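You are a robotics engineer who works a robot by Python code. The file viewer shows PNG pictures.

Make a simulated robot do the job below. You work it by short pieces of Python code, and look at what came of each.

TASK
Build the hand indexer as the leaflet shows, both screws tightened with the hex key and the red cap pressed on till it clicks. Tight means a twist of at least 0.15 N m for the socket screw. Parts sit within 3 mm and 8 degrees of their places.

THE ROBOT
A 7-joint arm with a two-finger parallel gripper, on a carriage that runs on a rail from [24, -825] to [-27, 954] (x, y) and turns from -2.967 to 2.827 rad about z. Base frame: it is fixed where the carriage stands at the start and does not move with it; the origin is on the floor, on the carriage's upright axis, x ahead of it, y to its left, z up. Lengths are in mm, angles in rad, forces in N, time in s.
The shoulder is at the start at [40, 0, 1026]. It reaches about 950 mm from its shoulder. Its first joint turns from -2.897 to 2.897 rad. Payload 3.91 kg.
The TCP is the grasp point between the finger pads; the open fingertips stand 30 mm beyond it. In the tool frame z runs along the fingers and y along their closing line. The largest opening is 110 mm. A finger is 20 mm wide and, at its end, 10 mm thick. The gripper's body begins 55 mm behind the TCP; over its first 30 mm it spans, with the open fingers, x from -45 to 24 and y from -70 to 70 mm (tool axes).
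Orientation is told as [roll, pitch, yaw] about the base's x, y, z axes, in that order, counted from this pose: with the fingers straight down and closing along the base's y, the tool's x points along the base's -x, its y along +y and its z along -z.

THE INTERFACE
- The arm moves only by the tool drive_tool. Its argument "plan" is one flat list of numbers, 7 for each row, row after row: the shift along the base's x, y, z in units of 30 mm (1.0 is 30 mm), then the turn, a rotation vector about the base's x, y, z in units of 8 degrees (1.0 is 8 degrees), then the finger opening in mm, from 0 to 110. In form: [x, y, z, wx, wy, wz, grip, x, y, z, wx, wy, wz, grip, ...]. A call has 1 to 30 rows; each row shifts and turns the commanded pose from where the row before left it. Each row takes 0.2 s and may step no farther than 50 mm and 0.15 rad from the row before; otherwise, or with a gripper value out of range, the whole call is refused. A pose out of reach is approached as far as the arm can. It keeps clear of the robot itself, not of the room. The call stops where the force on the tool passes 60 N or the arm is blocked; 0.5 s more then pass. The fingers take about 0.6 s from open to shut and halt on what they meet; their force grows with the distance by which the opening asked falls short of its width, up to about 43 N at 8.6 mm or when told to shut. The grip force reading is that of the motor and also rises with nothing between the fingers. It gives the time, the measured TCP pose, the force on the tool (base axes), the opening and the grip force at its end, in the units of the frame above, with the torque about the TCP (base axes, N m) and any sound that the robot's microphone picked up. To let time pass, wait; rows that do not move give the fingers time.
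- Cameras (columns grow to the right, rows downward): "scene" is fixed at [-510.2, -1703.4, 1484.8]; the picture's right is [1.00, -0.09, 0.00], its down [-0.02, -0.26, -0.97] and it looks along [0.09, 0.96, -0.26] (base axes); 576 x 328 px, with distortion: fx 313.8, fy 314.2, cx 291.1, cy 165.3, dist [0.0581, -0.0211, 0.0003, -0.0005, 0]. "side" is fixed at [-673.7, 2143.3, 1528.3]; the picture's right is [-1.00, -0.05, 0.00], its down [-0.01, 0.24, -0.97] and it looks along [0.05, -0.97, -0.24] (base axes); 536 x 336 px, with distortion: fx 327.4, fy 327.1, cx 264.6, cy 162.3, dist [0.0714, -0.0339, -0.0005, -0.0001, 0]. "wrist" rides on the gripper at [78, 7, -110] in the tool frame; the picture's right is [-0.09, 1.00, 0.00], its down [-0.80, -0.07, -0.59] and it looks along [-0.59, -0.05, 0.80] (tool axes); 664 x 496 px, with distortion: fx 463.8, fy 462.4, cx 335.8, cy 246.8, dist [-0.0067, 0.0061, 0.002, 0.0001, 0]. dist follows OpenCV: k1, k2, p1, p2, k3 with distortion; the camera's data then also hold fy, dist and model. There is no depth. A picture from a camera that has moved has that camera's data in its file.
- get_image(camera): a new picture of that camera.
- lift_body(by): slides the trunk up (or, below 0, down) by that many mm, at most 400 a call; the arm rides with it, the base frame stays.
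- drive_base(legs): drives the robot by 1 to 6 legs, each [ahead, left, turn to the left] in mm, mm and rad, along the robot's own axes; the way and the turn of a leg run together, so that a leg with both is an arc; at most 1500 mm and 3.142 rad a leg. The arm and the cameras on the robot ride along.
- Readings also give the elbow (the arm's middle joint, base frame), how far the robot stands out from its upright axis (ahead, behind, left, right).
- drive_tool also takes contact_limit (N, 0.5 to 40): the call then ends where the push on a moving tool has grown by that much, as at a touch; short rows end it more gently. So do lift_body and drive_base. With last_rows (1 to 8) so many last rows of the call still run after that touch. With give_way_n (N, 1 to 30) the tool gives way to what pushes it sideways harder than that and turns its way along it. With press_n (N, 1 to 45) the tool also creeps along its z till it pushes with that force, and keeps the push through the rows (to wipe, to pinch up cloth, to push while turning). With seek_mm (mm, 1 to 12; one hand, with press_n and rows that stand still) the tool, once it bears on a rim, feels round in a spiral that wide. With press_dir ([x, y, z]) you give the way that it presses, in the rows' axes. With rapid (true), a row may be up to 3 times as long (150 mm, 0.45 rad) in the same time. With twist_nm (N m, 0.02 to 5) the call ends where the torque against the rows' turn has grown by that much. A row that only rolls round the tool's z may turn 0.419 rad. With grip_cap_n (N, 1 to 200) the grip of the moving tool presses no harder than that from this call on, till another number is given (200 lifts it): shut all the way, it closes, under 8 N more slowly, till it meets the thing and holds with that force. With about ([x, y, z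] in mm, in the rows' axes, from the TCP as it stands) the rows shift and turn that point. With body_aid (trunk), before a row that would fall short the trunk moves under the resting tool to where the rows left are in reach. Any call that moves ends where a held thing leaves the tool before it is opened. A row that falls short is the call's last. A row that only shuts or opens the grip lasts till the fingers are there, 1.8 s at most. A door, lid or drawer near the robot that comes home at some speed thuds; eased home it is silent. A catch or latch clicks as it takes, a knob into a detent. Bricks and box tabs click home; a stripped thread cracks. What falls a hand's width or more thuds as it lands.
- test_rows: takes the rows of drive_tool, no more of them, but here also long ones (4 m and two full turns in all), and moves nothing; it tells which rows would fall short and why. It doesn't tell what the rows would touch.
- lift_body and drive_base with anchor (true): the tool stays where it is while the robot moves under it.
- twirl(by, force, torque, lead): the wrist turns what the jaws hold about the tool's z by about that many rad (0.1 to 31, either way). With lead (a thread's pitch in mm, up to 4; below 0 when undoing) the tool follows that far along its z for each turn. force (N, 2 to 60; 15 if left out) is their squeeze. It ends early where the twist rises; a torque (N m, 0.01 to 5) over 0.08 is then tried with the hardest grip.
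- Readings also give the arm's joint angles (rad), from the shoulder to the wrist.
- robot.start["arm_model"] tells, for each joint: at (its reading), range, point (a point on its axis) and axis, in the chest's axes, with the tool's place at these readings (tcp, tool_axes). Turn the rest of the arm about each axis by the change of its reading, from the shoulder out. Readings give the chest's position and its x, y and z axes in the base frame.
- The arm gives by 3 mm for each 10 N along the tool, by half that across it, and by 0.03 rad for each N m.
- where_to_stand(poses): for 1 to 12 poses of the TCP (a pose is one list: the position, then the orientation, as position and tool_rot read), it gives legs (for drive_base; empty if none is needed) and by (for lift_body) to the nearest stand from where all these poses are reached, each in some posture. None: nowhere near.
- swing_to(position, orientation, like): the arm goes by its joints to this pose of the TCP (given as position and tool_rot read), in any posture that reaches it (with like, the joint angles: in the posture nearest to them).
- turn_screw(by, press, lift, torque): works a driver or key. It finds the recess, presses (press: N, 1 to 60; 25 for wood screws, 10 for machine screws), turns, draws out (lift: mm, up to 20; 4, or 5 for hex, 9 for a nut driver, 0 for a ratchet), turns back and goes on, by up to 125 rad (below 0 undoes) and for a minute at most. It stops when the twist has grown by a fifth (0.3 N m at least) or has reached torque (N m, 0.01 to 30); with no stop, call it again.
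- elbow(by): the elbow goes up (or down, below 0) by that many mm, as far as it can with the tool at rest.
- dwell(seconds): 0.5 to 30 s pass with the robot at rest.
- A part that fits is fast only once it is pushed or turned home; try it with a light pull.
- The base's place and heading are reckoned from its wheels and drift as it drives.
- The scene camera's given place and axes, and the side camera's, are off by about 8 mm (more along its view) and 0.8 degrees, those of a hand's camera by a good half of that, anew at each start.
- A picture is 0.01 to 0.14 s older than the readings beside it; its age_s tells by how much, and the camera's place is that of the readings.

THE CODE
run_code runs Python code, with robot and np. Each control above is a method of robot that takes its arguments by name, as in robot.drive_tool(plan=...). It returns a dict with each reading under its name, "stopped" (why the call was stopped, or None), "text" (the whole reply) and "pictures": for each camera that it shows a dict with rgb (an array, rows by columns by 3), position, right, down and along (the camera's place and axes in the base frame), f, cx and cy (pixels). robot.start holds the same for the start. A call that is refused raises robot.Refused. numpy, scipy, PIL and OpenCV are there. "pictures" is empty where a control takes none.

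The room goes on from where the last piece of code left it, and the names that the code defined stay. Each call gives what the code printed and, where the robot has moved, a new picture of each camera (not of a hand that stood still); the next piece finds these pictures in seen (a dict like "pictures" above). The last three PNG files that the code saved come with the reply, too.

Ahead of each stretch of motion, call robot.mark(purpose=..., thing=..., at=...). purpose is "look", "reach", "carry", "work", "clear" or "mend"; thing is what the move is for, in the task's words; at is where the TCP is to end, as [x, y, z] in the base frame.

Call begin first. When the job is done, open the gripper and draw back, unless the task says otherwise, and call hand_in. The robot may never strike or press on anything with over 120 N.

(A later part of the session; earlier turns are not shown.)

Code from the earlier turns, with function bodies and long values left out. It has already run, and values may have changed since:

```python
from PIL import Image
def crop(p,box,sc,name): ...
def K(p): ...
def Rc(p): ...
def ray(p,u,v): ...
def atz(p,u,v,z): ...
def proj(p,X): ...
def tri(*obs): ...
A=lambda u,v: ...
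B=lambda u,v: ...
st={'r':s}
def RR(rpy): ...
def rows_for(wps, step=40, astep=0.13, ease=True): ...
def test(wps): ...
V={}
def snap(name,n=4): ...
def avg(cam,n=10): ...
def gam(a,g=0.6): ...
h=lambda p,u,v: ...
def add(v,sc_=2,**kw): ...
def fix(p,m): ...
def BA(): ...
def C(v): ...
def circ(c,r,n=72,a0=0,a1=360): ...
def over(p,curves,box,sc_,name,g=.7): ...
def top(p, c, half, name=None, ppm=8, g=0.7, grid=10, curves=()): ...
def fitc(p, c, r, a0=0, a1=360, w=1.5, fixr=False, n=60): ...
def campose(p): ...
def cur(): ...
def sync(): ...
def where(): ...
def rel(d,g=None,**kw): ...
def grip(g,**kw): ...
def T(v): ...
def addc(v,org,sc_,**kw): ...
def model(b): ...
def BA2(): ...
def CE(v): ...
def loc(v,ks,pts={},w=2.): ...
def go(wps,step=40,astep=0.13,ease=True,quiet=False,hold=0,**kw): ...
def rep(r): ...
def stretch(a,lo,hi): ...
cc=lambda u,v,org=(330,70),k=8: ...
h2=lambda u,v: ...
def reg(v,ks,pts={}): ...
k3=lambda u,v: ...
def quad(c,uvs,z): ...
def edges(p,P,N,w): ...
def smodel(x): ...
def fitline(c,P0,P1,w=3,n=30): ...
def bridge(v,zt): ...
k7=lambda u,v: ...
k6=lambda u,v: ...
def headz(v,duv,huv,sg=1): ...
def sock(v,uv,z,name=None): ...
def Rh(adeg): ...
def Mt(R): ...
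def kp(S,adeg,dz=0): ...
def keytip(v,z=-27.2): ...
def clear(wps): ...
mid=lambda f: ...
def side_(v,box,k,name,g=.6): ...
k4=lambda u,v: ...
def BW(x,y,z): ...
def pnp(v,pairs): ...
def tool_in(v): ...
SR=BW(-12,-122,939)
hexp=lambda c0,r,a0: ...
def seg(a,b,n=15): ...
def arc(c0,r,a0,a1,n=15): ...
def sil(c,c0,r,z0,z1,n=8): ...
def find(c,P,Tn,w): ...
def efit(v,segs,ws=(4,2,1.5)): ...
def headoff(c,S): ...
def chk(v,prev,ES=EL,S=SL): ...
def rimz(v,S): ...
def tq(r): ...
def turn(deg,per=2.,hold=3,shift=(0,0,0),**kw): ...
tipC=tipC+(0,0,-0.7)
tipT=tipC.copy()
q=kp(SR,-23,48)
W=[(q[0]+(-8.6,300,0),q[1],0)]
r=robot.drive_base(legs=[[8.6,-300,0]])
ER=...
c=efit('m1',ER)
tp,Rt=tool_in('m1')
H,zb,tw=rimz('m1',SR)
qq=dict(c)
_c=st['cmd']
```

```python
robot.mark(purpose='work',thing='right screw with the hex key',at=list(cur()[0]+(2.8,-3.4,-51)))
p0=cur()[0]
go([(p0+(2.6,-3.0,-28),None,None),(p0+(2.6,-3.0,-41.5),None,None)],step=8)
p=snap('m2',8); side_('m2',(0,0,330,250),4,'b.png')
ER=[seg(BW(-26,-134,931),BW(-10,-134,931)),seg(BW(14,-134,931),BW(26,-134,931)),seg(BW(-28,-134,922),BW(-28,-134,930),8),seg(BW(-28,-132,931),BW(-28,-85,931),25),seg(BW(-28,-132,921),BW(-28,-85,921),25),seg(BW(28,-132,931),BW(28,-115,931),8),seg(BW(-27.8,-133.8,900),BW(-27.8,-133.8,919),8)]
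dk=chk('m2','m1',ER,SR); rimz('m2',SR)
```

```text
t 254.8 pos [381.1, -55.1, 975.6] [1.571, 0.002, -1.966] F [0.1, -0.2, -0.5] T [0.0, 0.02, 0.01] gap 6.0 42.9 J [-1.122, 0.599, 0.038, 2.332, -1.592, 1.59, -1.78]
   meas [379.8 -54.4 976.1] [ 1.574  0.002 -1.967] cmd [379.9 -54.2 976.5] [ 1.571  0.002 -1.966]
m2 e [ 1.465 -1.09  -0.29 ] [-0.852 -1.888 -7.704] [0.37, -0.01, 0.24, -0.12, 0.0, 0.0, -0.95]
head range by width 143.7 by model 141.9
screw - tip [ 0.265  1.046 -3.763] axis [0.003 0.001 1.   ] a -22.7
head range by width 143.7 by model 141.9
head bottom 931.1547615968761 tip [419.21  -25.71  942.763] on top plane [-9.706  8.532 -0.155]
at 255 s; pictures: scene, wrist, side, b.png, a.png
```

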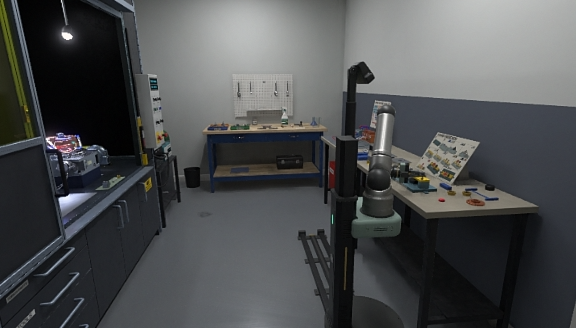

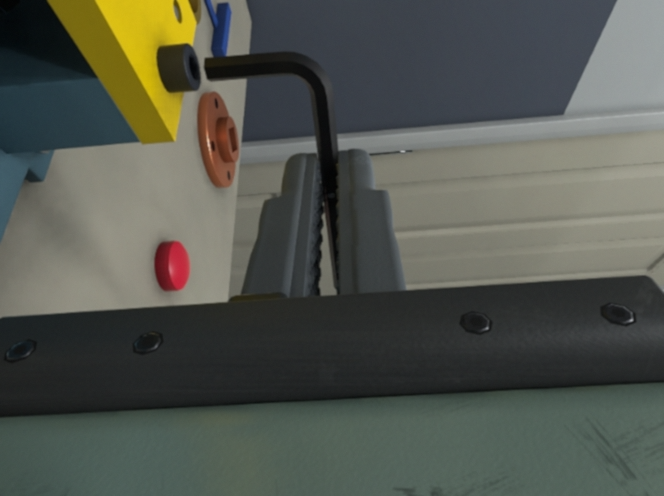

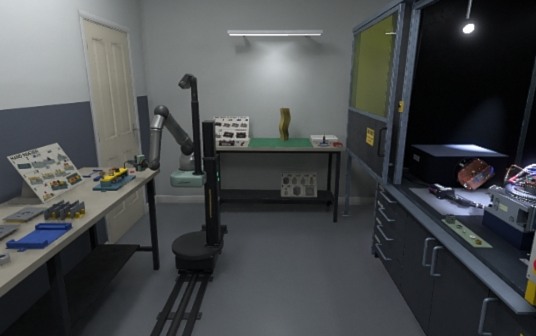

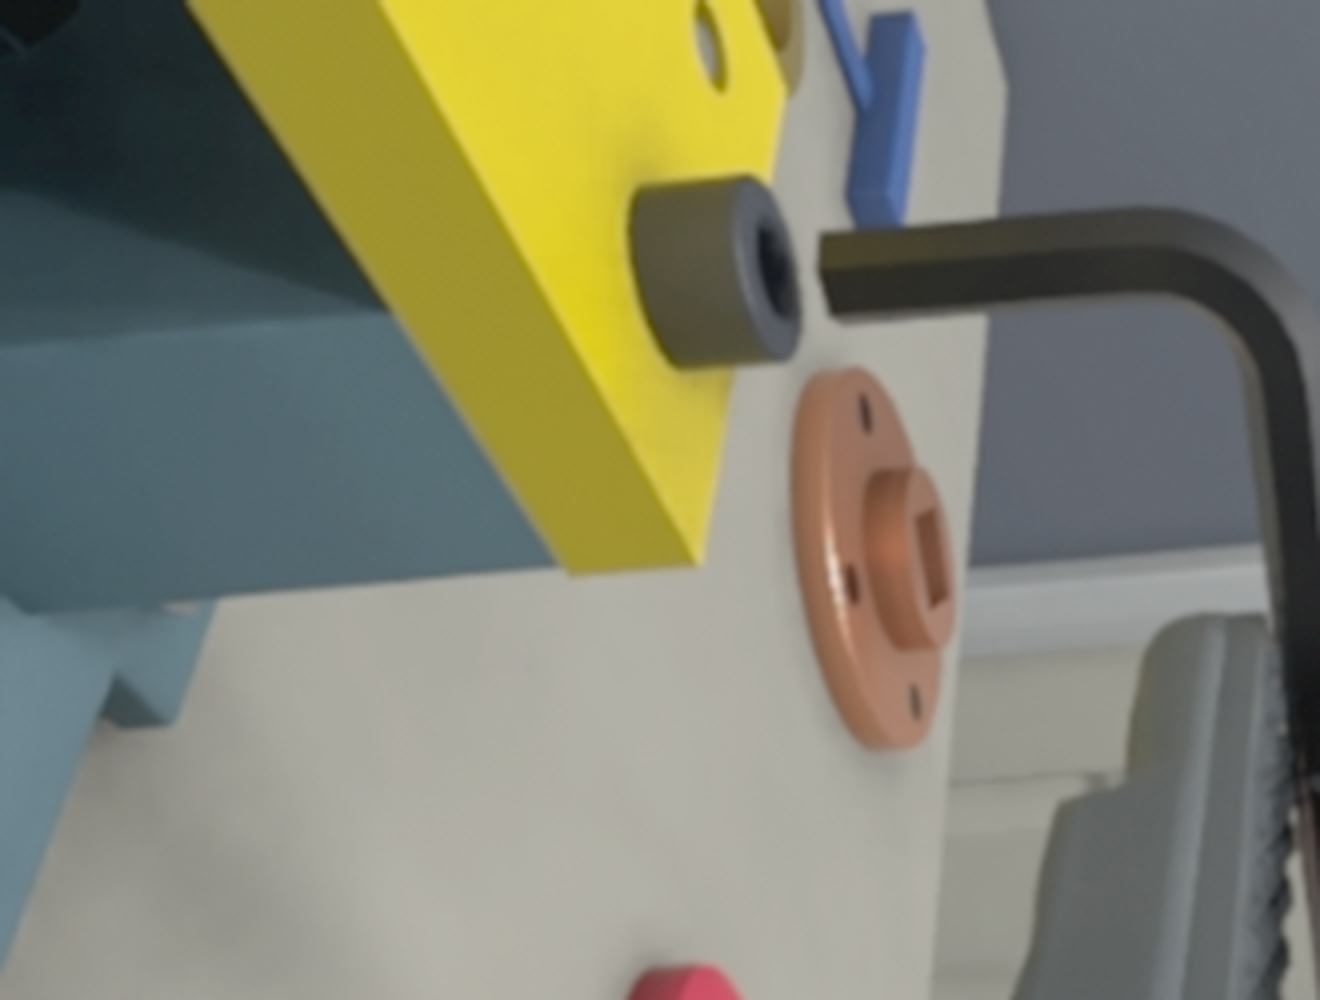

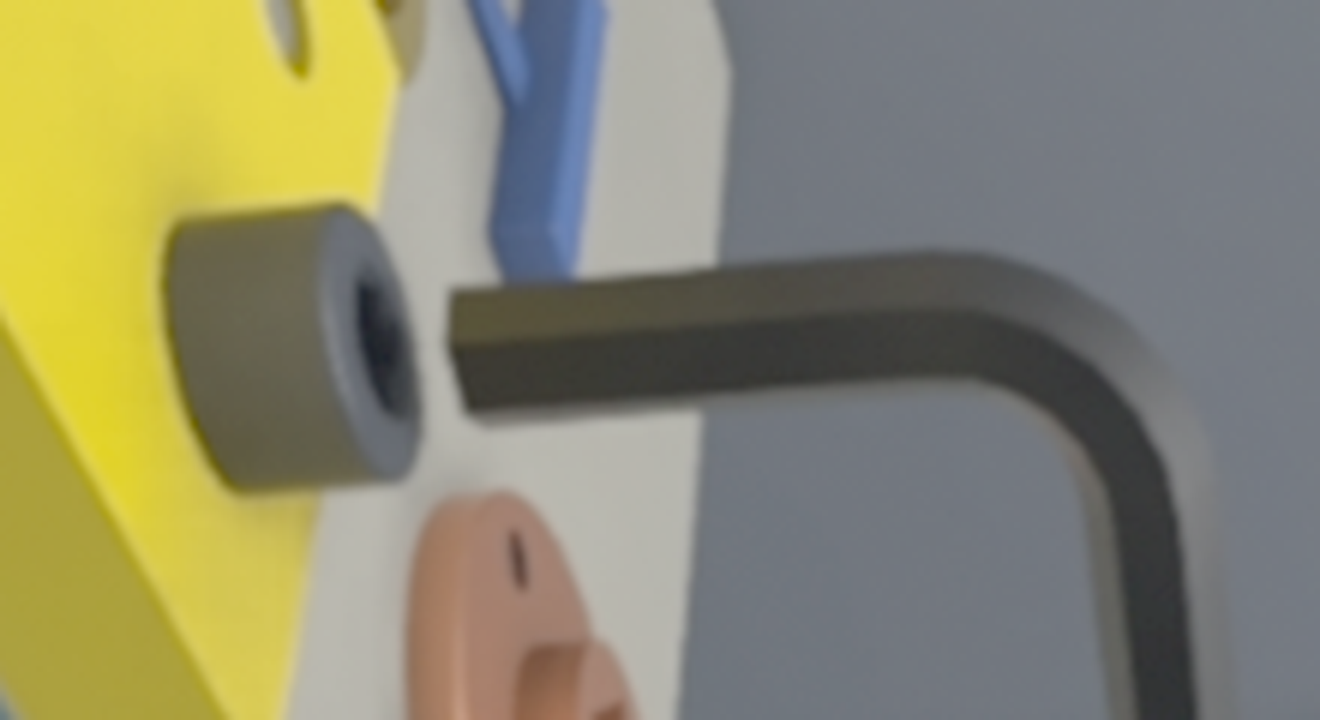

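```python
ER=ER[:-1]; c=efit('m2',ER); tp,Rt=tool_in('m2'); dk=headoff(c,SR)-(tp+Rt@tipT); print(dk)
p0=cur()[0]
go([(p0+(0.1,1.0,-2.5),None,None)],step=1.5,ease=False); dk=chk('m3','m2',ER,SR)
p0=cur()[0]
go([(p0+np.r_[np.clip(dk[:2]*.7,-1,1),-1],None,None)],step=.6,ease=False,hold=7,press_n=5,press_dir=[0,0,-1]); dk=chk('m4','m3',ER,SR)
```

```text
m2 e [ 1.241 -1.301 -0.366] [ 0.406 -2.02  -4.28 ] [0.13, -0.01, -0.13, -0.12, 0.03, 0.0]
head range by width 143.8 by model 141.9
[ 0.247  1.08  -3.733]
t 255.3 pos [380.4, -53.1, 974.4] [1.57, 0.002, -1.966] F [-0.5, -0.3, 0.1] T [0.01, -0.04, 0.0] gap 6.0 42.8 J [-1.122, 0.604, 0.038, 2.328, -1.592, 1.59, -1.778]
   meas [380.1 -53.8 976.3] [ 1.572 -0.002 -1.966] cmd [380.  -53.2 974. ] [ 1.571  0.002 -1.966]
m3 e [ 1.652 -2.461 -0.501] [-0.481 -2.203 -0.28 ] [0.12, -0.02, -0.12, -0.12, -0.01, 0.0]
head range by width 143.8 by model 142.4
screw - tip [ 0.177  0.128 -2.734] axis [ 0.001 -0.     1.   ] a -22.6
t 257.3 pos [380.4, -53.9, 971.2] [1.578, 0.009, -1.963] F [-0.4, 0.0, 4.2] T [0.08, -0.2, -0.04] gap 6.0 43.0 J [-1.124, 0.616, 0.037, 2.327, -1.592, 1.595, -1.761]
    ['mean force: [-0.64, -0.61, 4.89]']
   meas [380.2 -54.8 972.5] [ 1.579  0.009 -1.965] cmd [380.3 -54.4 971.9] [ 1.578  0.009 -1.964]
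m4 e [ 2.028 -1.772 -1.321] [ 0.424 -2.258 -2.062] [-0.02, -0.03, -0.13, -0.02, 0.0, 0.0]
head range by width 143.9 by model 142.6
screw - tip [ 0.246  0.182 -0.112] axis [-0.008 -0.006  1.   ] a -22.6
at 257 s; pictures: scene, wrist, side, a.png
```

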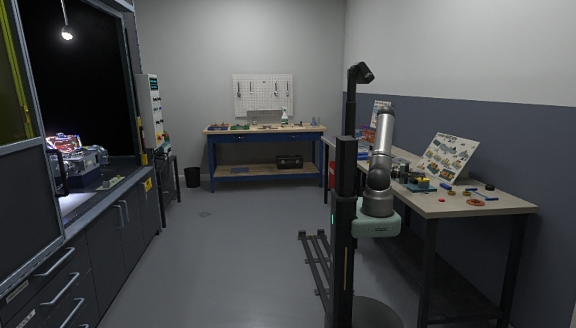

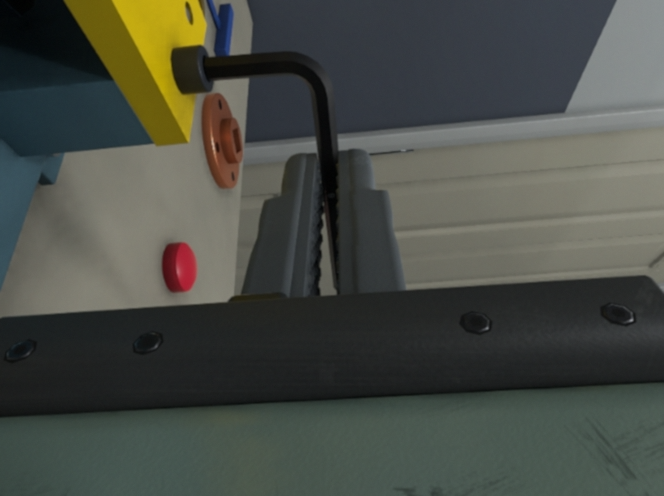

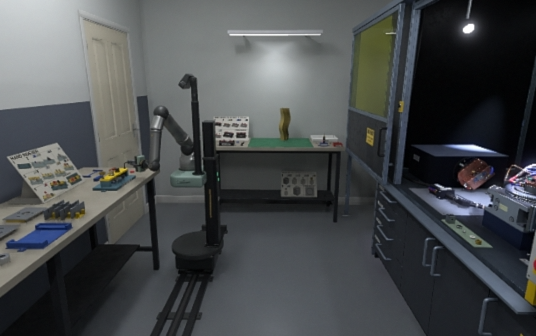

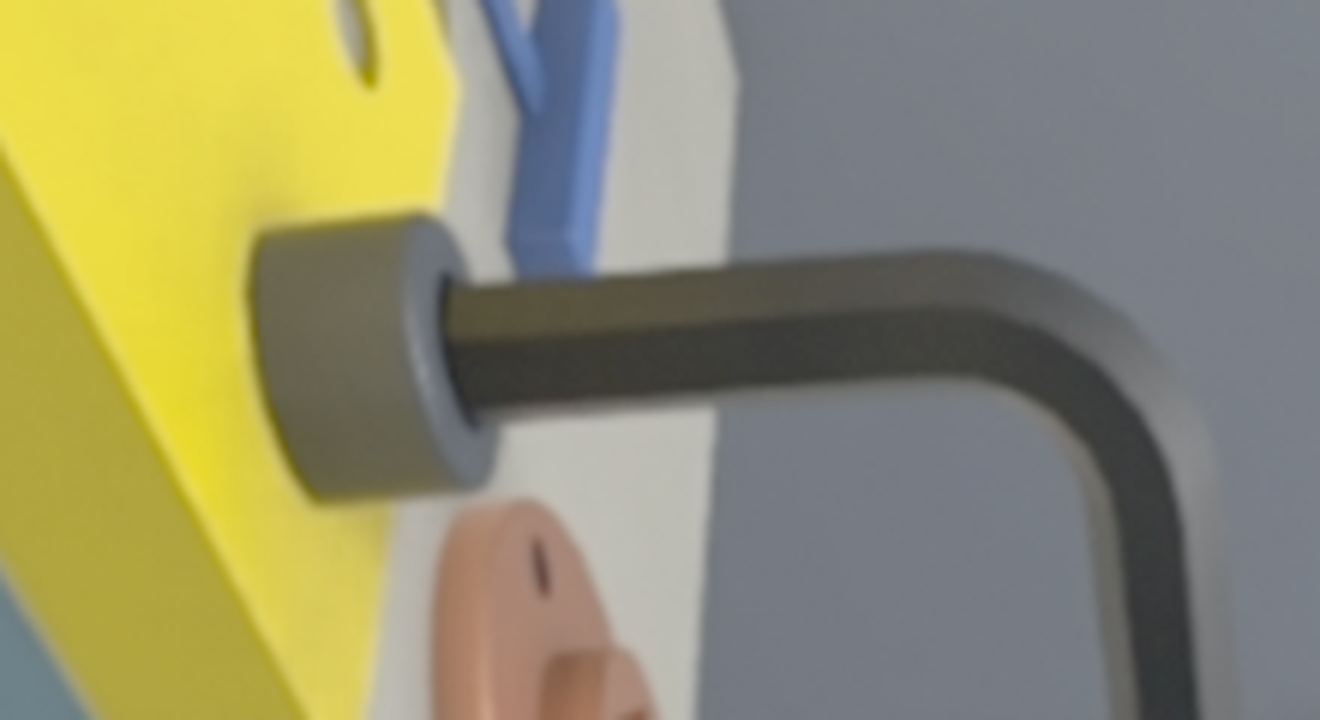

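```python
p0=cur()[0]
go([(p0+(-0.9,1.1,0),None,None)],step=.25,ease=False,hold=5,press_n=4,press_dir=[0,0,-1]); dk=chk('m5','m4',ER,SR)
```

```text
t 259.7 pos [380.0, -51.9, 971.8] [1.574, 0.005, -1.967] F [-0.1, -1.3, 4.1] T [0.07, -0.16, -0.02] gap 6.0 43.0 J [-1.122, 0.616, 0.037, 2.321, -1.59, 1.593, -1.77]
    ['mean force: [-0.49, -0.84, 3.16]']
   meas [379.8 -53.  972.5] [ 1.576  0.006 -1.966] cmd [379.9 -52.4 972.2] [ 1.575  0.005 -1.967]
m5 e [ 1.995 -1.654 -0.228] [ 0.317 -2.174 -2.159] [0.14, 0.01, -0.1, -0.12, 0.01, 0.0]
head range by width 144.5 by model 142.9
screw - tip [-0.243 -1.065 -0.037] axis [-0.005 -0.004  1.   ] a -22.6
at 260 s; pictures: scene, wrist, side, a.png
```

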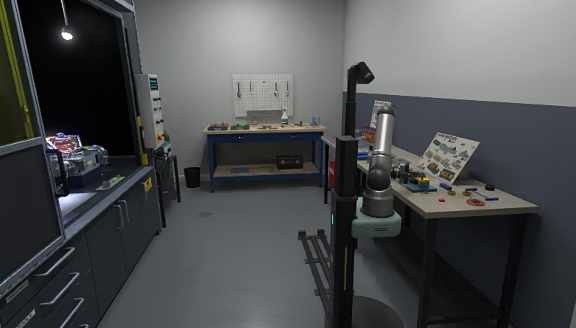

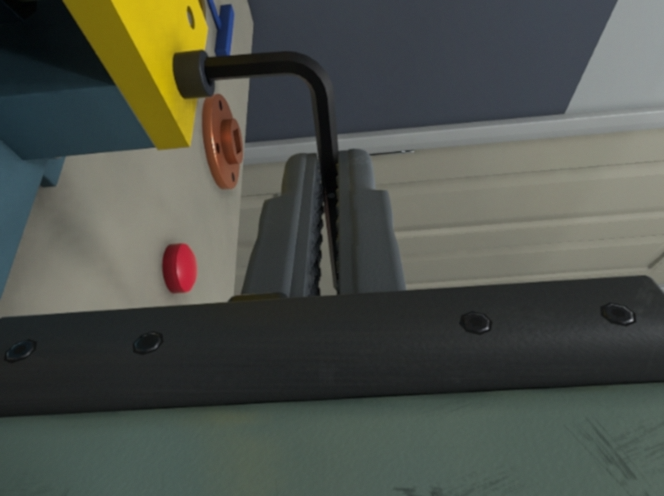

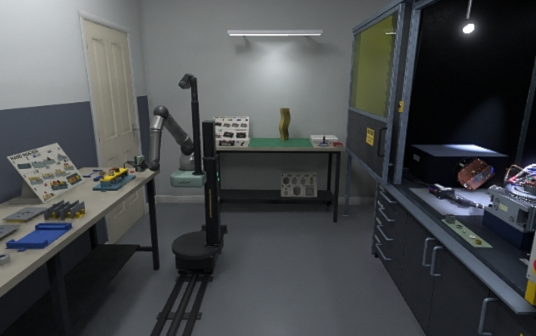

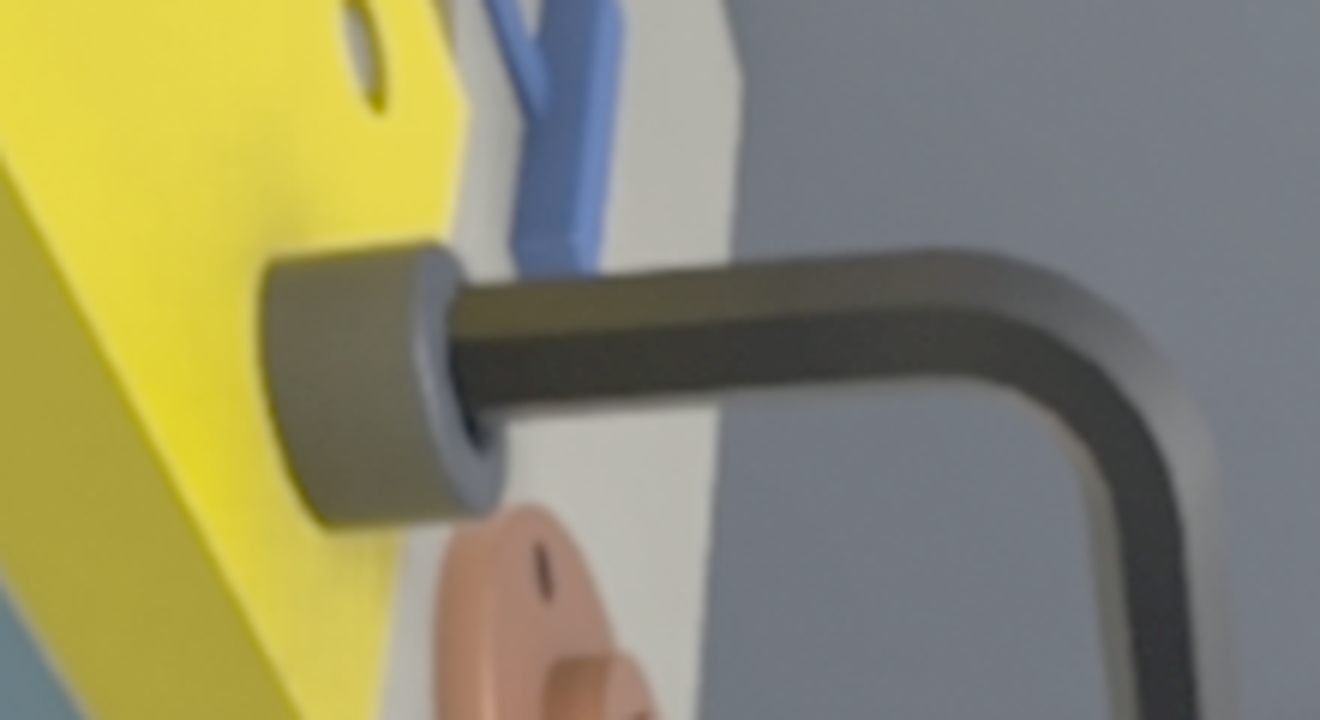

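```python
p0=cur()[0]
go([(p0+(-1.3,-0.5,0),None,None)],step=.25,ease=False,hold=5,press_n=4,press_dir=[0,0,-1]); dk=chk('m6','m5',ER,SR)
```

```text
t 262.1 pos [378.4, -52.8, 971.7] [1.577, 0.009, -1.966] F [0.1, 0.5, 3.3] T [0.12, -0.17, 0.04] gap 6.0 42.3 J [-1.124, 0.616, 0.038, 2.325, -1.59, 1.595, -1.765]
    ['mean force: [0.21, 0.54, 3.55]']
   meas [378.2 -52.8 972.9] [ 1.578  0.007 -1.966] cmd [378.3 -52.8 972.3] [ 1.578  0.008 -1.966]
m6 e [ 1.89  -1.965  0.177] [ 0.492 -4.169 -2.53 ] [-0.01, 0.01, -0.12, -0.12, -0.0, 0.0]
head range by width 146.2 by model 143.9
screw - tip [ 1.026 -1.172  0.025] axis [-0.005 -0.006  1.   ] a -22.6
at 262 s; pictures: scene, wrist, side, a.png
```

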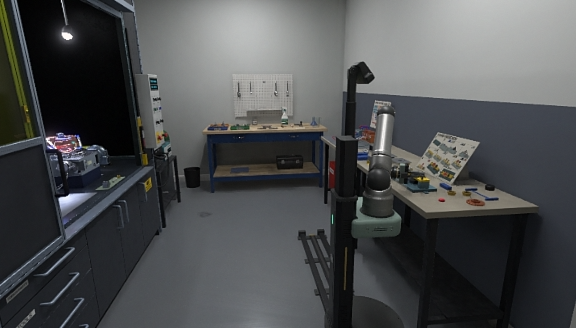

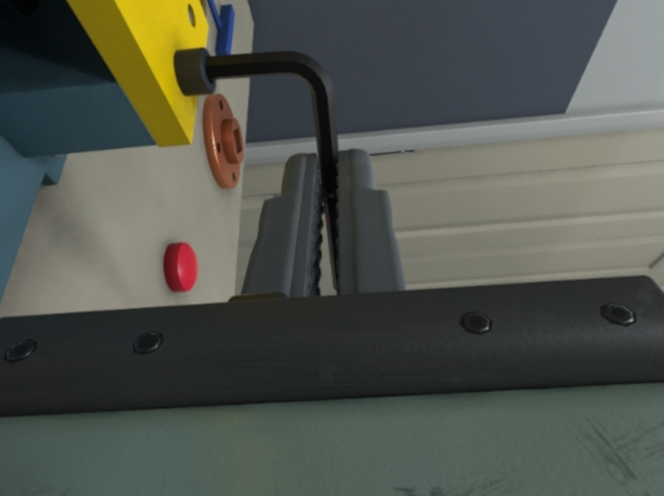

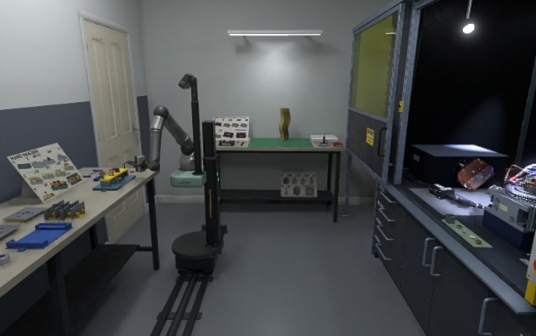

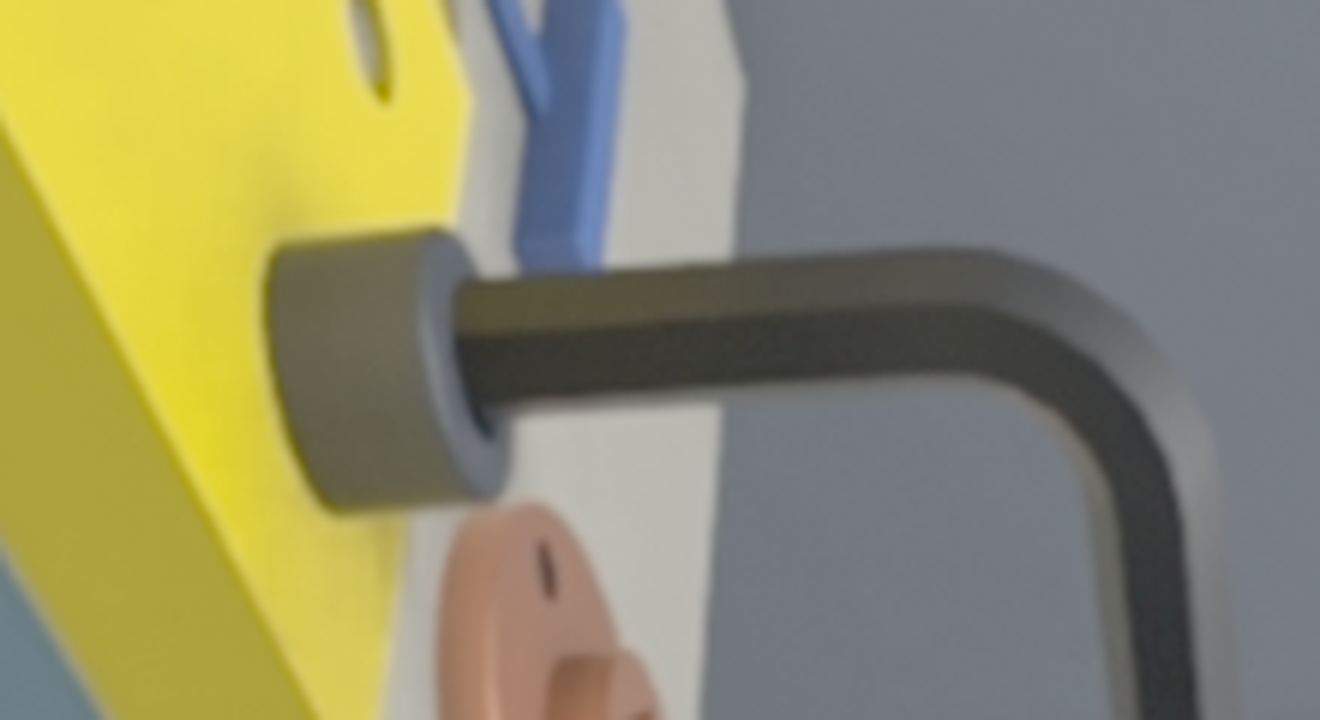

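```python
for v in('k5','k8','k15','m2','m3','m4','m5','m6'): keytip(v)
def tile(v,box=(168,38,228,102),k=11):
    return np.array(Image.fromarray(stretch(V[v]['rgb'],0,75)).crop(box).resize(((box[2]-box[0])*k,(box[3]-box[1])*k),Image.BICUBIC))
snap('m6',16)
Image.fromarray(np.vstack([np.hstack([tile('k8'),tile('k9')]),np.hstack([tile('m4'),tile('m6')])])).save('a.png')
```

```text
k5 short -43.5 -43.5 -36.72 -36.75 long 1.91 1.79 -2.97 -3.03 end -31.68 -31.77
k8 short -43.4 -43.54 -36.72 -36.75 long 2.03 1.93 -2.81 -2.97 end -31.79 -31.93
k15 short -43.09 -43.27 -36.37 -36.73 long 1.77 1.69 -2.99 -3.03 end -31.98 -31.94
m2 short -43.1 -43.25 -37.18 -36.49 long 1.76 1.7 -3.11 -3.04 end -32.07 -31.97
m3 short -43.1 -43.25 -36.6 -36.6 long 1.75 1.7 -3.09 -3.06 end -32.9 -31.74
m4 short -43.16 -43.42 -37.26 -36.62 long 1.9 1.78 -2.98 -2.97 end -32.39 -32.24
m5 short -43.17 -43.47 -37.29 -36.66 long 1.89 1.78 -2.96 -2.98 end -32.14 -32.29
m6 short -43.28 -43.66 -37.4 -36.91 long 1.92 1.78 -2.89 -2.96 end -31.77 -31.81
at 262 s; pictures: a.png
```

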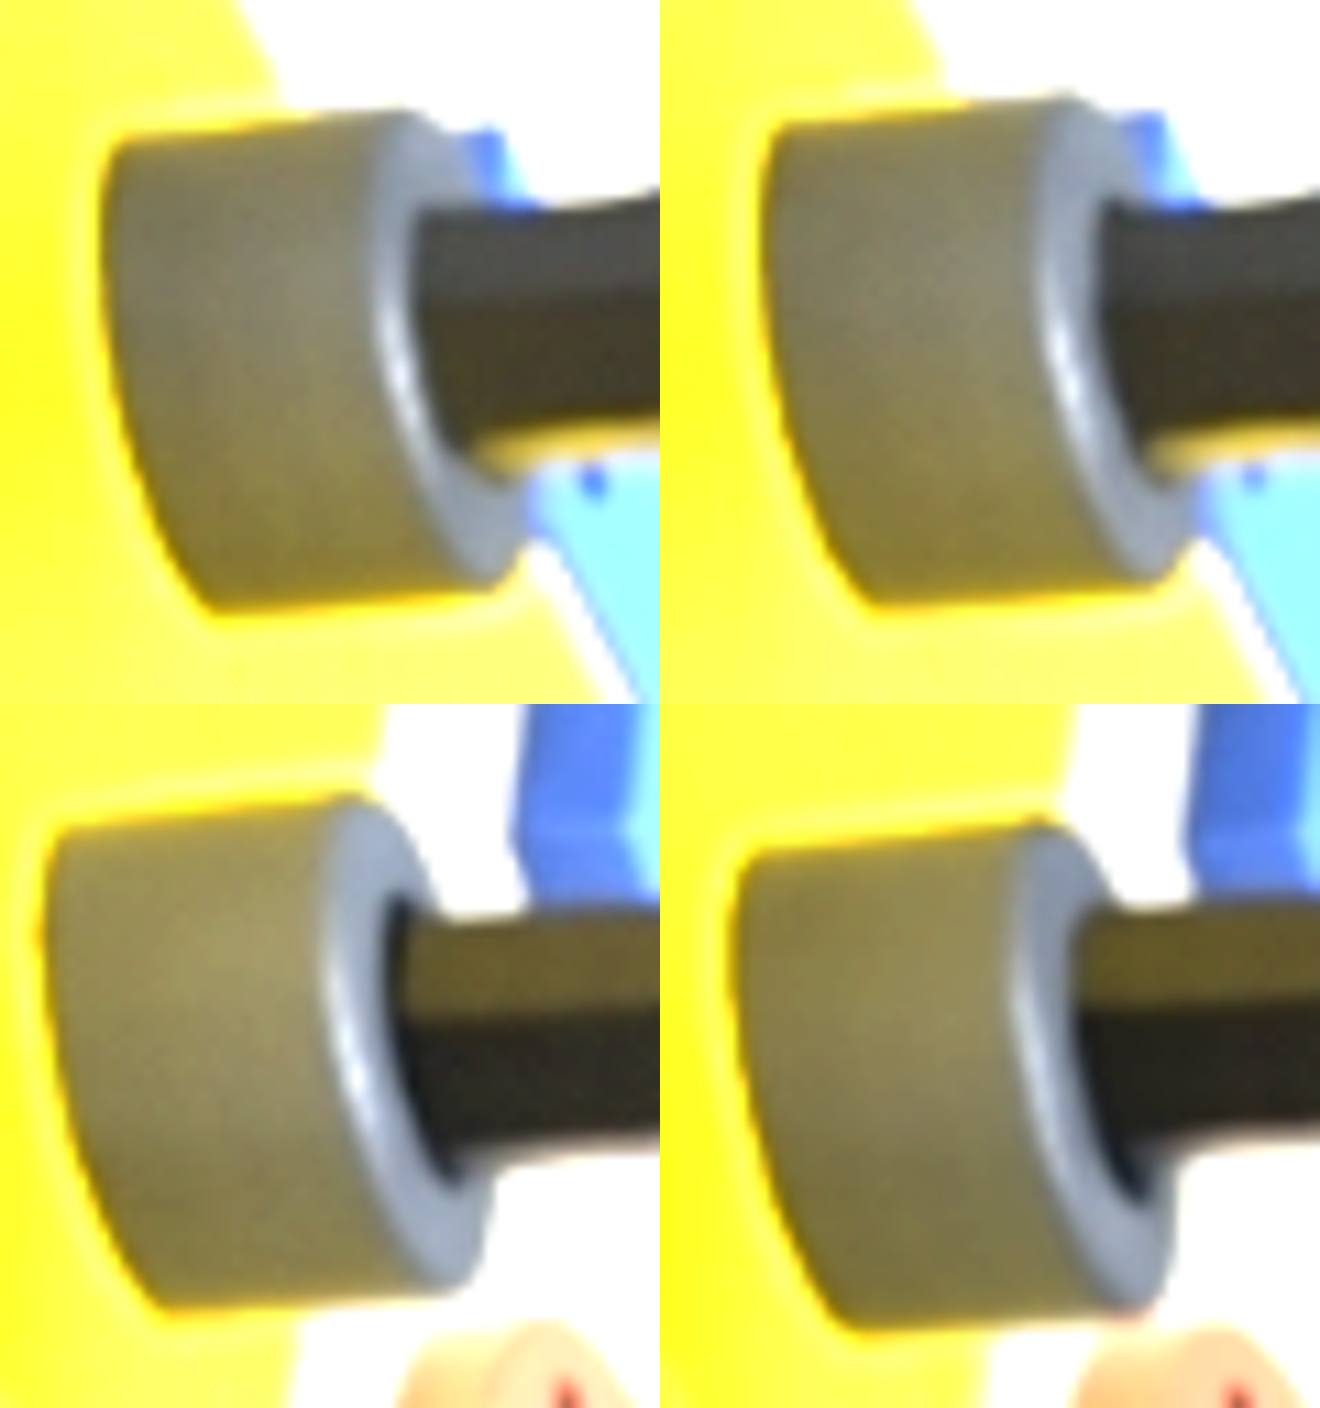

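```python
p0=cur()[0]
go([(p0+(-0.35,-0.5,0),None,None)],step=.15,ease=False,hold=4,press_n=5.5,press_dir=[0,0,-1]); dk=chk('m7','m6',ER,SR); keytip('m7')
Image.fromarray(np.hstack([tile('m6'),tile('m7')])).save('a.png')
```

```text
t 264.1 pos [378.9, -52.4, 971.2] [1.579, 0.013, -1.964] F [-0.1, 0.2, 4.8] T [0.2, -0.24, 0.05] gap 5.9 43.1 J [-1.126, 0.618, 0.038, 2.327, -1.59, 1.597, -1.756]
    ['mean force: [0.07, 1.09, 5.84]']
   meas [378.8 -53.9 970.3] [ 1.577  0.013 -1.965] cmd [378.9 -53.2 970.8] [ 1.578  0.013 -1.964]
m7 e [5.377 0.914 0.788] [ -0.968 -13.313 -22.251] [0.58, -0.04, -0.11, -0.29, 0.13, 0.31]
head range by width 143.1 by model 143.1
screw - tip [-0.905 -3.571  1.791] axis [ 0.016 -0.009  1.   ] a -22.5
m7 short -43.37 -43.82 -37.48 -37.03 long 1.96 1.79 -2.83 -2.92 end -31.44 -31.42
at 264 s; pictures: scene, wrist, side, a.png
```

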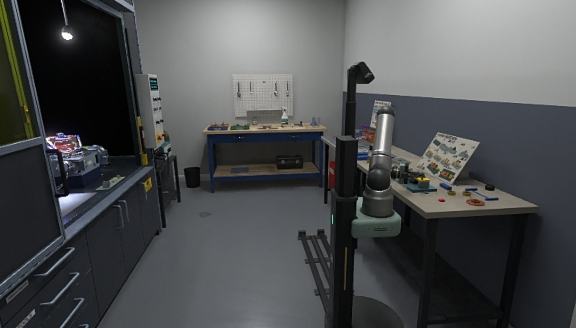

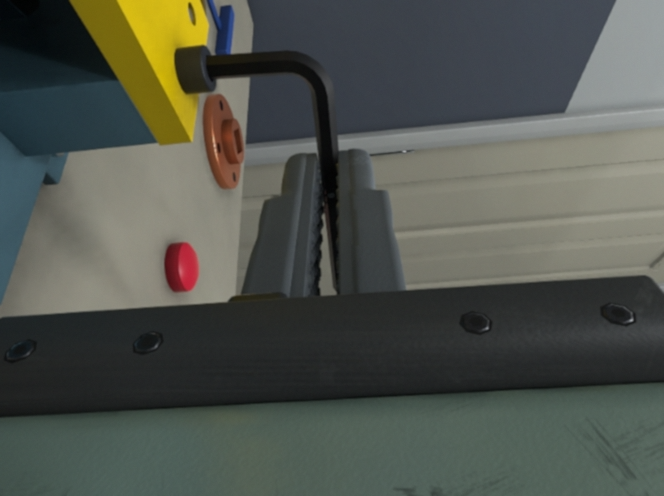

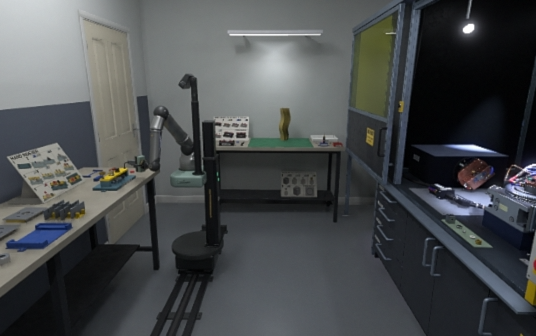

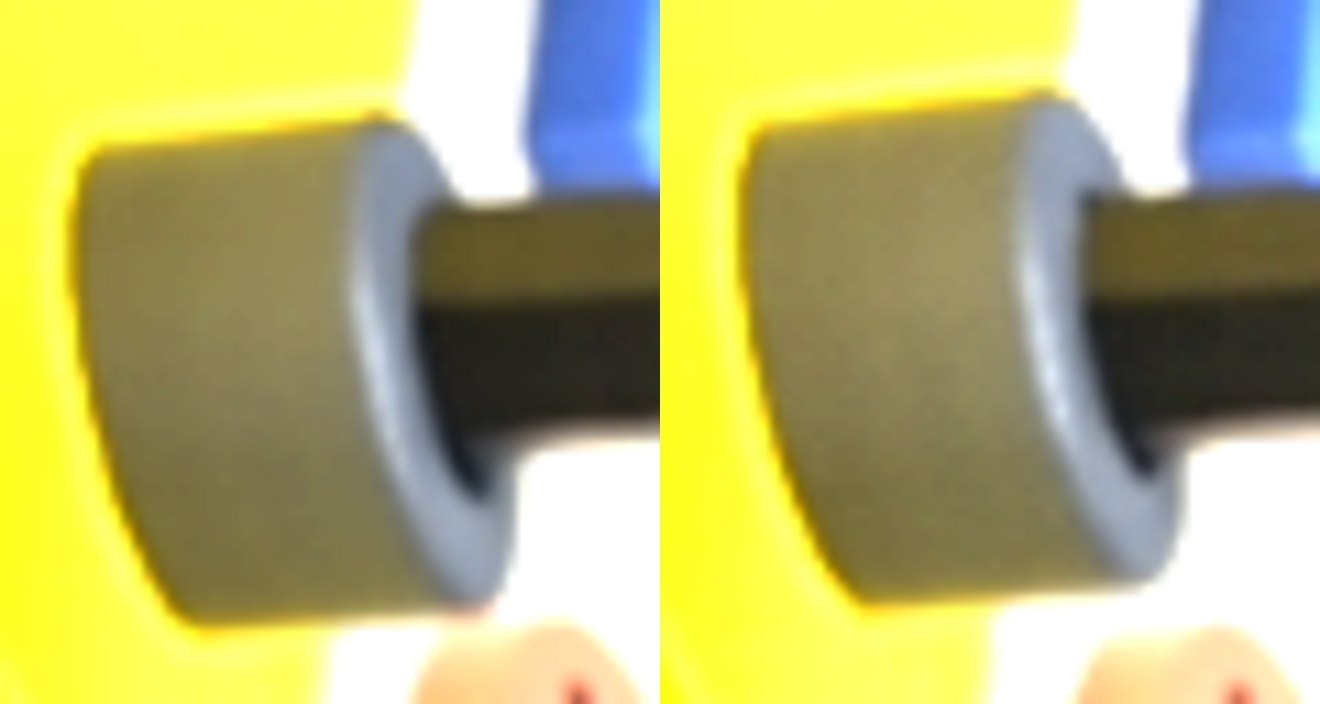

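```python
tipC=tipC+(0,0,1.3); tipT=tipC.copy()
def tipmove(d,w=(0,0,0),n=3,hold=0,pre=None,**kw):
    p,R=cur(); ab=Mt(R)@tipC
    rows=([[*(np.array(pre)/30),0,0,0,0]] if pre is not None else [])+[[*(np.array(d)/30/n),*(np.array(w)/8/n),0]]*n+[[0]*7]*hold
    r=robot.drive_tool(plan=[float(x) for row in rows for x in row],about=[float(x) for x in ab],**kw); st['r']=r; rep(r); sync(); return r
xl=Mt(cur()[1])[:,0]
tipmove((-1.3,0.6,0),xl*2.2,pre=(0,0,2.2))
dk=chk('m8','m6',ER,SR); keytip('m8')
Image.fromarray(np.hstack([tile('m3',(160,38,220,102)),tile('m8',(160,38,220,102))])).save('a.png')
```

```text
t 265.2 pos [377.8, -52.4, 972.5] [1.536, 0.002, -1.964] F [-0.4, 0.3, 1.0] T [0.03, 0.0, 0.04] gap 5.9 42.7 J [-1.117, 0.586, 0.052, 2.33, -1.58, 1.562, -1.794]
m8 e [ 1.629 -2.239 -1.185] [ 0.956 -0.553 -2.854] [0.01, -0.0, -0.13, -0.11, 0.0, 0.0]
head range by width 146.6 by model 144.7
screw - tip [ 2.333 -1.064 -0.284] axis [ 0.033 -0.013  0.999] a -22.6
m8 short -43.27 -43.66 -36.63 -37.02 long 1.77 1.68 -3.02 -3.01 end -31.78 -31.7
at 265 s; pictures: scene, wrist, side, a.png
```

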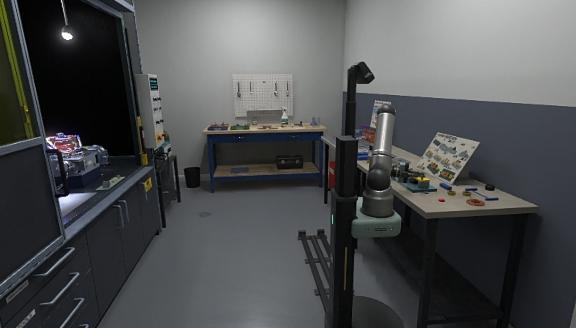

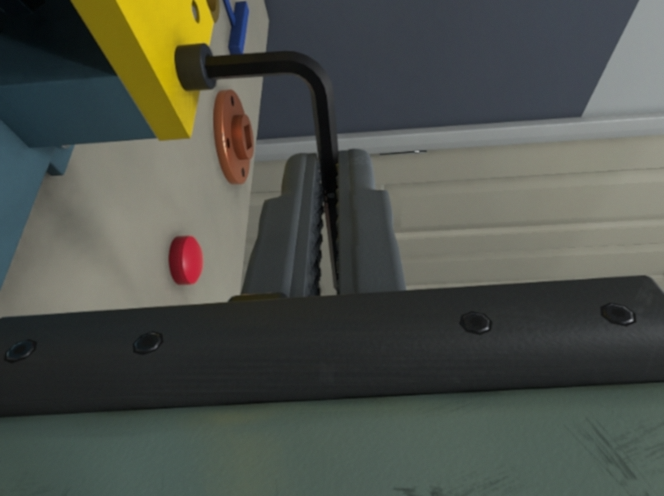

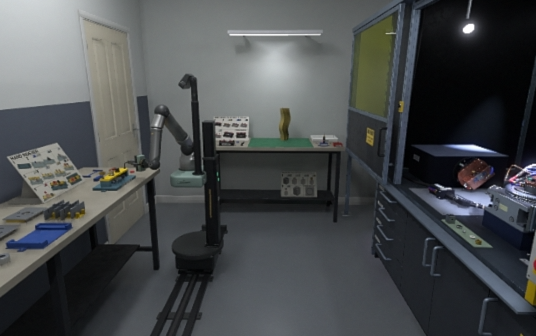

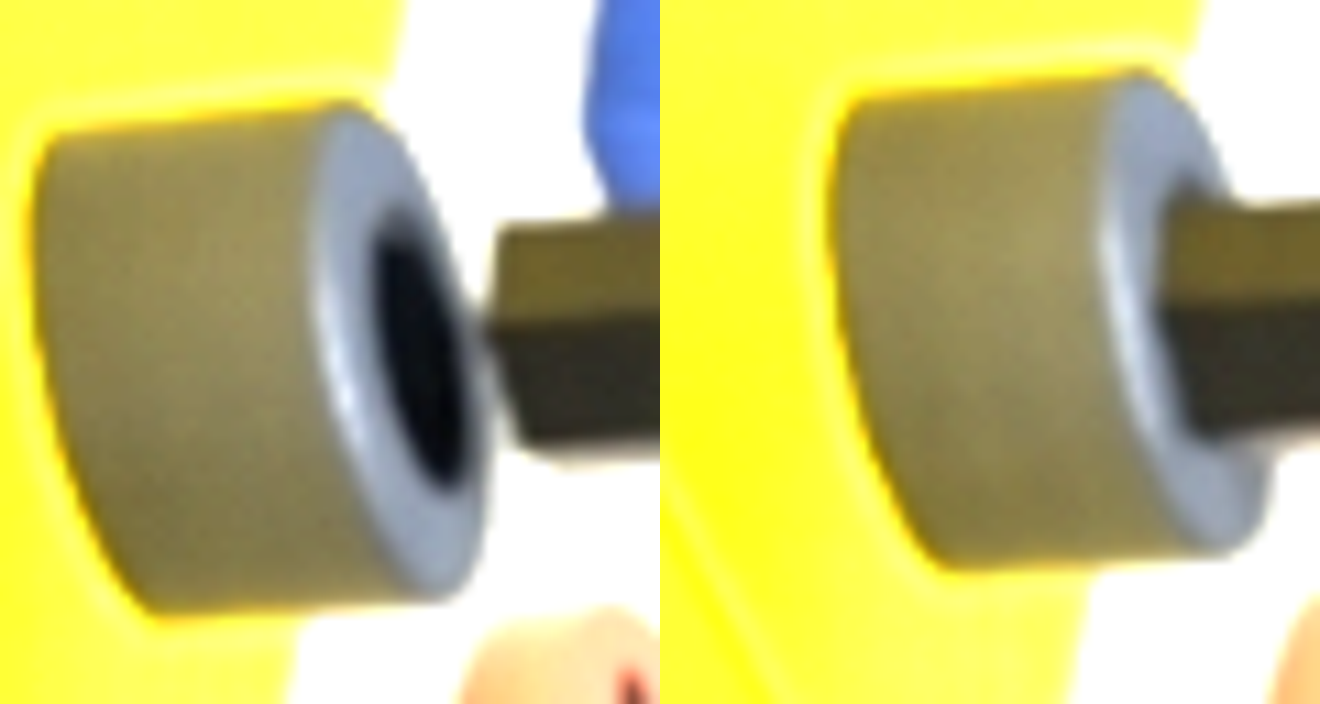

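```python
rel((0.95,0.05,0)); dk=chk('m9','m8',ER,SR)
go([(cur()[0]+(0,0,-.5),None,None)],ease=False,hold=6,press_n=4,press_dir=[0,0,-1]); dk=chk('m10','m9',ER,SR); keytip('m10')
Image.fromarray(np.hstack([tile('m9'),tile('m10')])).save('a.png')
```

```text
t 265.7 pos [378.8, -52.7, 972.9] [1.536, 0.002, -1.964] F [0.0, 0.1, -0.1] T [0.0, -0.02, -0.04] gap 5.9 43.2 J [-1.115, 0.586, 0.051, 2.33, -1.581, 1.56, -1.796]
   meas [379.2 -52.4 974.3] [ 1.536  0.002 -1.965] cmd [379.  -52.6 973.4] [ 1.537  0.002 -1.965]
m9 e [ 1.155 -2.065 -1.134] [ 0.104 -1.35  -1.993] [0.01, -0.01, -0.1, -0.13, 0.0, 0.0]
head range by width 146.0 by model 144.1
screw - tip [ 1.682 -1.126 -0.303] axis [ 0.034 -0.015  0.999] a -22.6
t 267.4 pos [378.6, -52.0, 967.9] [1.537, 0.003, -1.966] F [-0.3, 0.9, 1.6] T [0.03, -0.02, 0.02] gap 5.9 43.6 J [-1.115, 0.602, 0.049, 2.327, -1.583, 1.562, -1.78]
    ['mean force: [0.74, 0.1, 0.15]']
   meas [377.7 -53.6 968.9] [ 1.537  0.005 -1.969] cmd [378.1 -52.8 968.4] [ 1.537  0.004 -1.967]
m10 e [ 2.698 -1.67  -0.071] [ 1.856 -0.128 -3.737] [0.02, 0.04, -0.1, -0.01, 0.01, 0.0]
head range by width 145.9 by model 143.8
screw - tip [ 1.355 -1.008  4.454] axis [ 0.032 -0.016  0.999] a -22.7
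m10 short -43.26 -43.72 -36.61 -37.06 long 1.74 1.64 -3.04 -3.02 end -32.99 -32.28
at 267 s; pictures: scene, wrist, side, a.png
```

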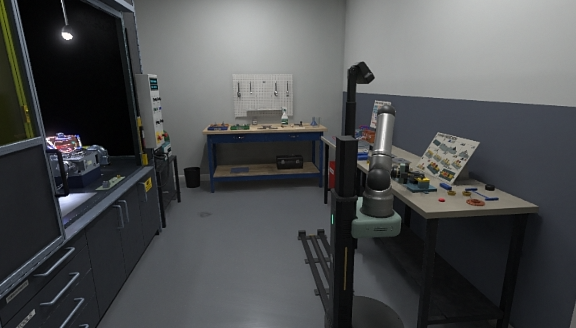

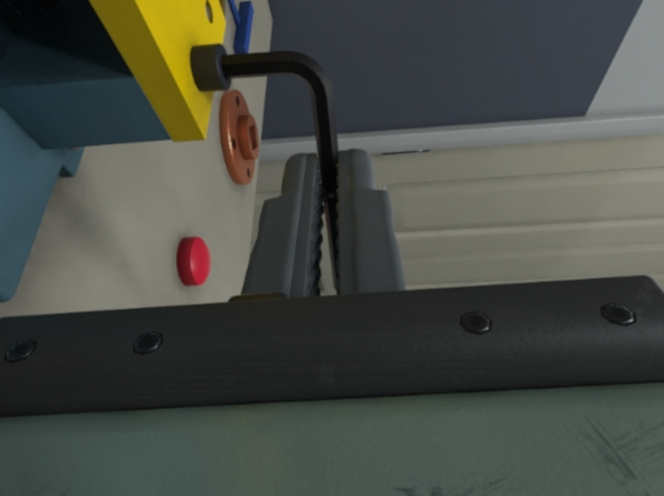

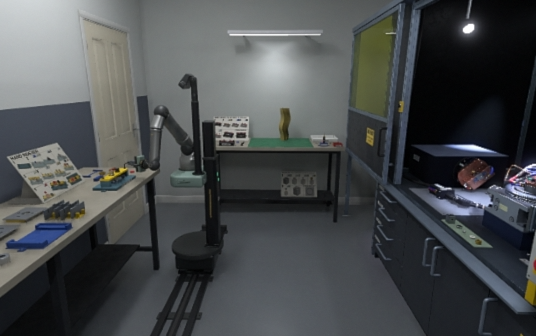

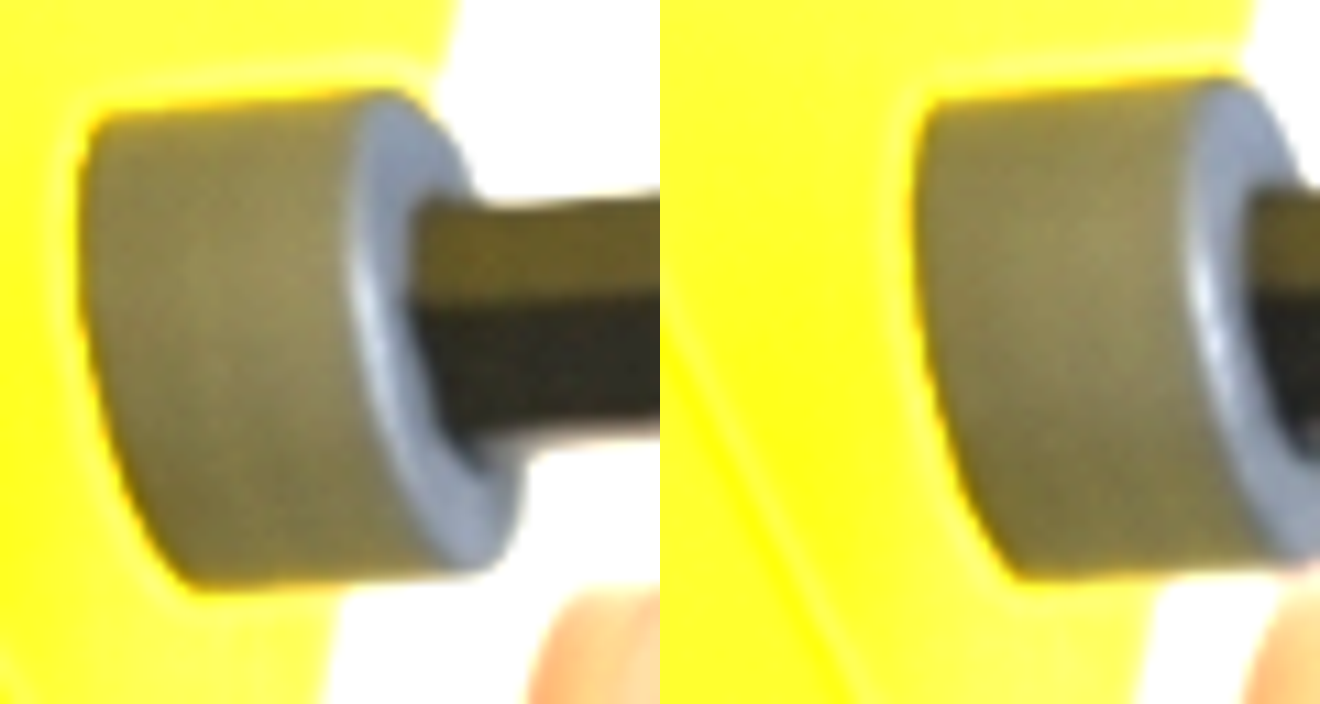

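```python
r=turn(-14,shift=(0,0,-0.3),twist_nm=0.25)
p=snap('m11',4); side_('m11',(130,10,350,130),6,'a.png',.5); keytip('m11')
```

```text
t 269.9 pos [374.7, -42.3, 968.3] [1.535, 0.001, -2.206] F [-0.7, -2.0, 4.4] T [-0.05, -0.1, 0.02] gap 5.9 43.0 J [-1.114, 0.661, 0.061, 2.15, -1.349, 1.646, -1.885]
    ['mean force: [-0.41, -2.31, 4.4]']
   a -36.4 torque about tip [array([-0.05,  0.08,  0.12]), array([-0.06,  0.07,  0.1 ])] tip [419.361 -25.008 936.05 ]
m11 short -43.2 -43.55 -36.6 -36.6 long 3.84 3.79 -2.95 -3.02 end -33.38 -34.19
at 270 s; pictures: scene, wrist, side, a.png
```

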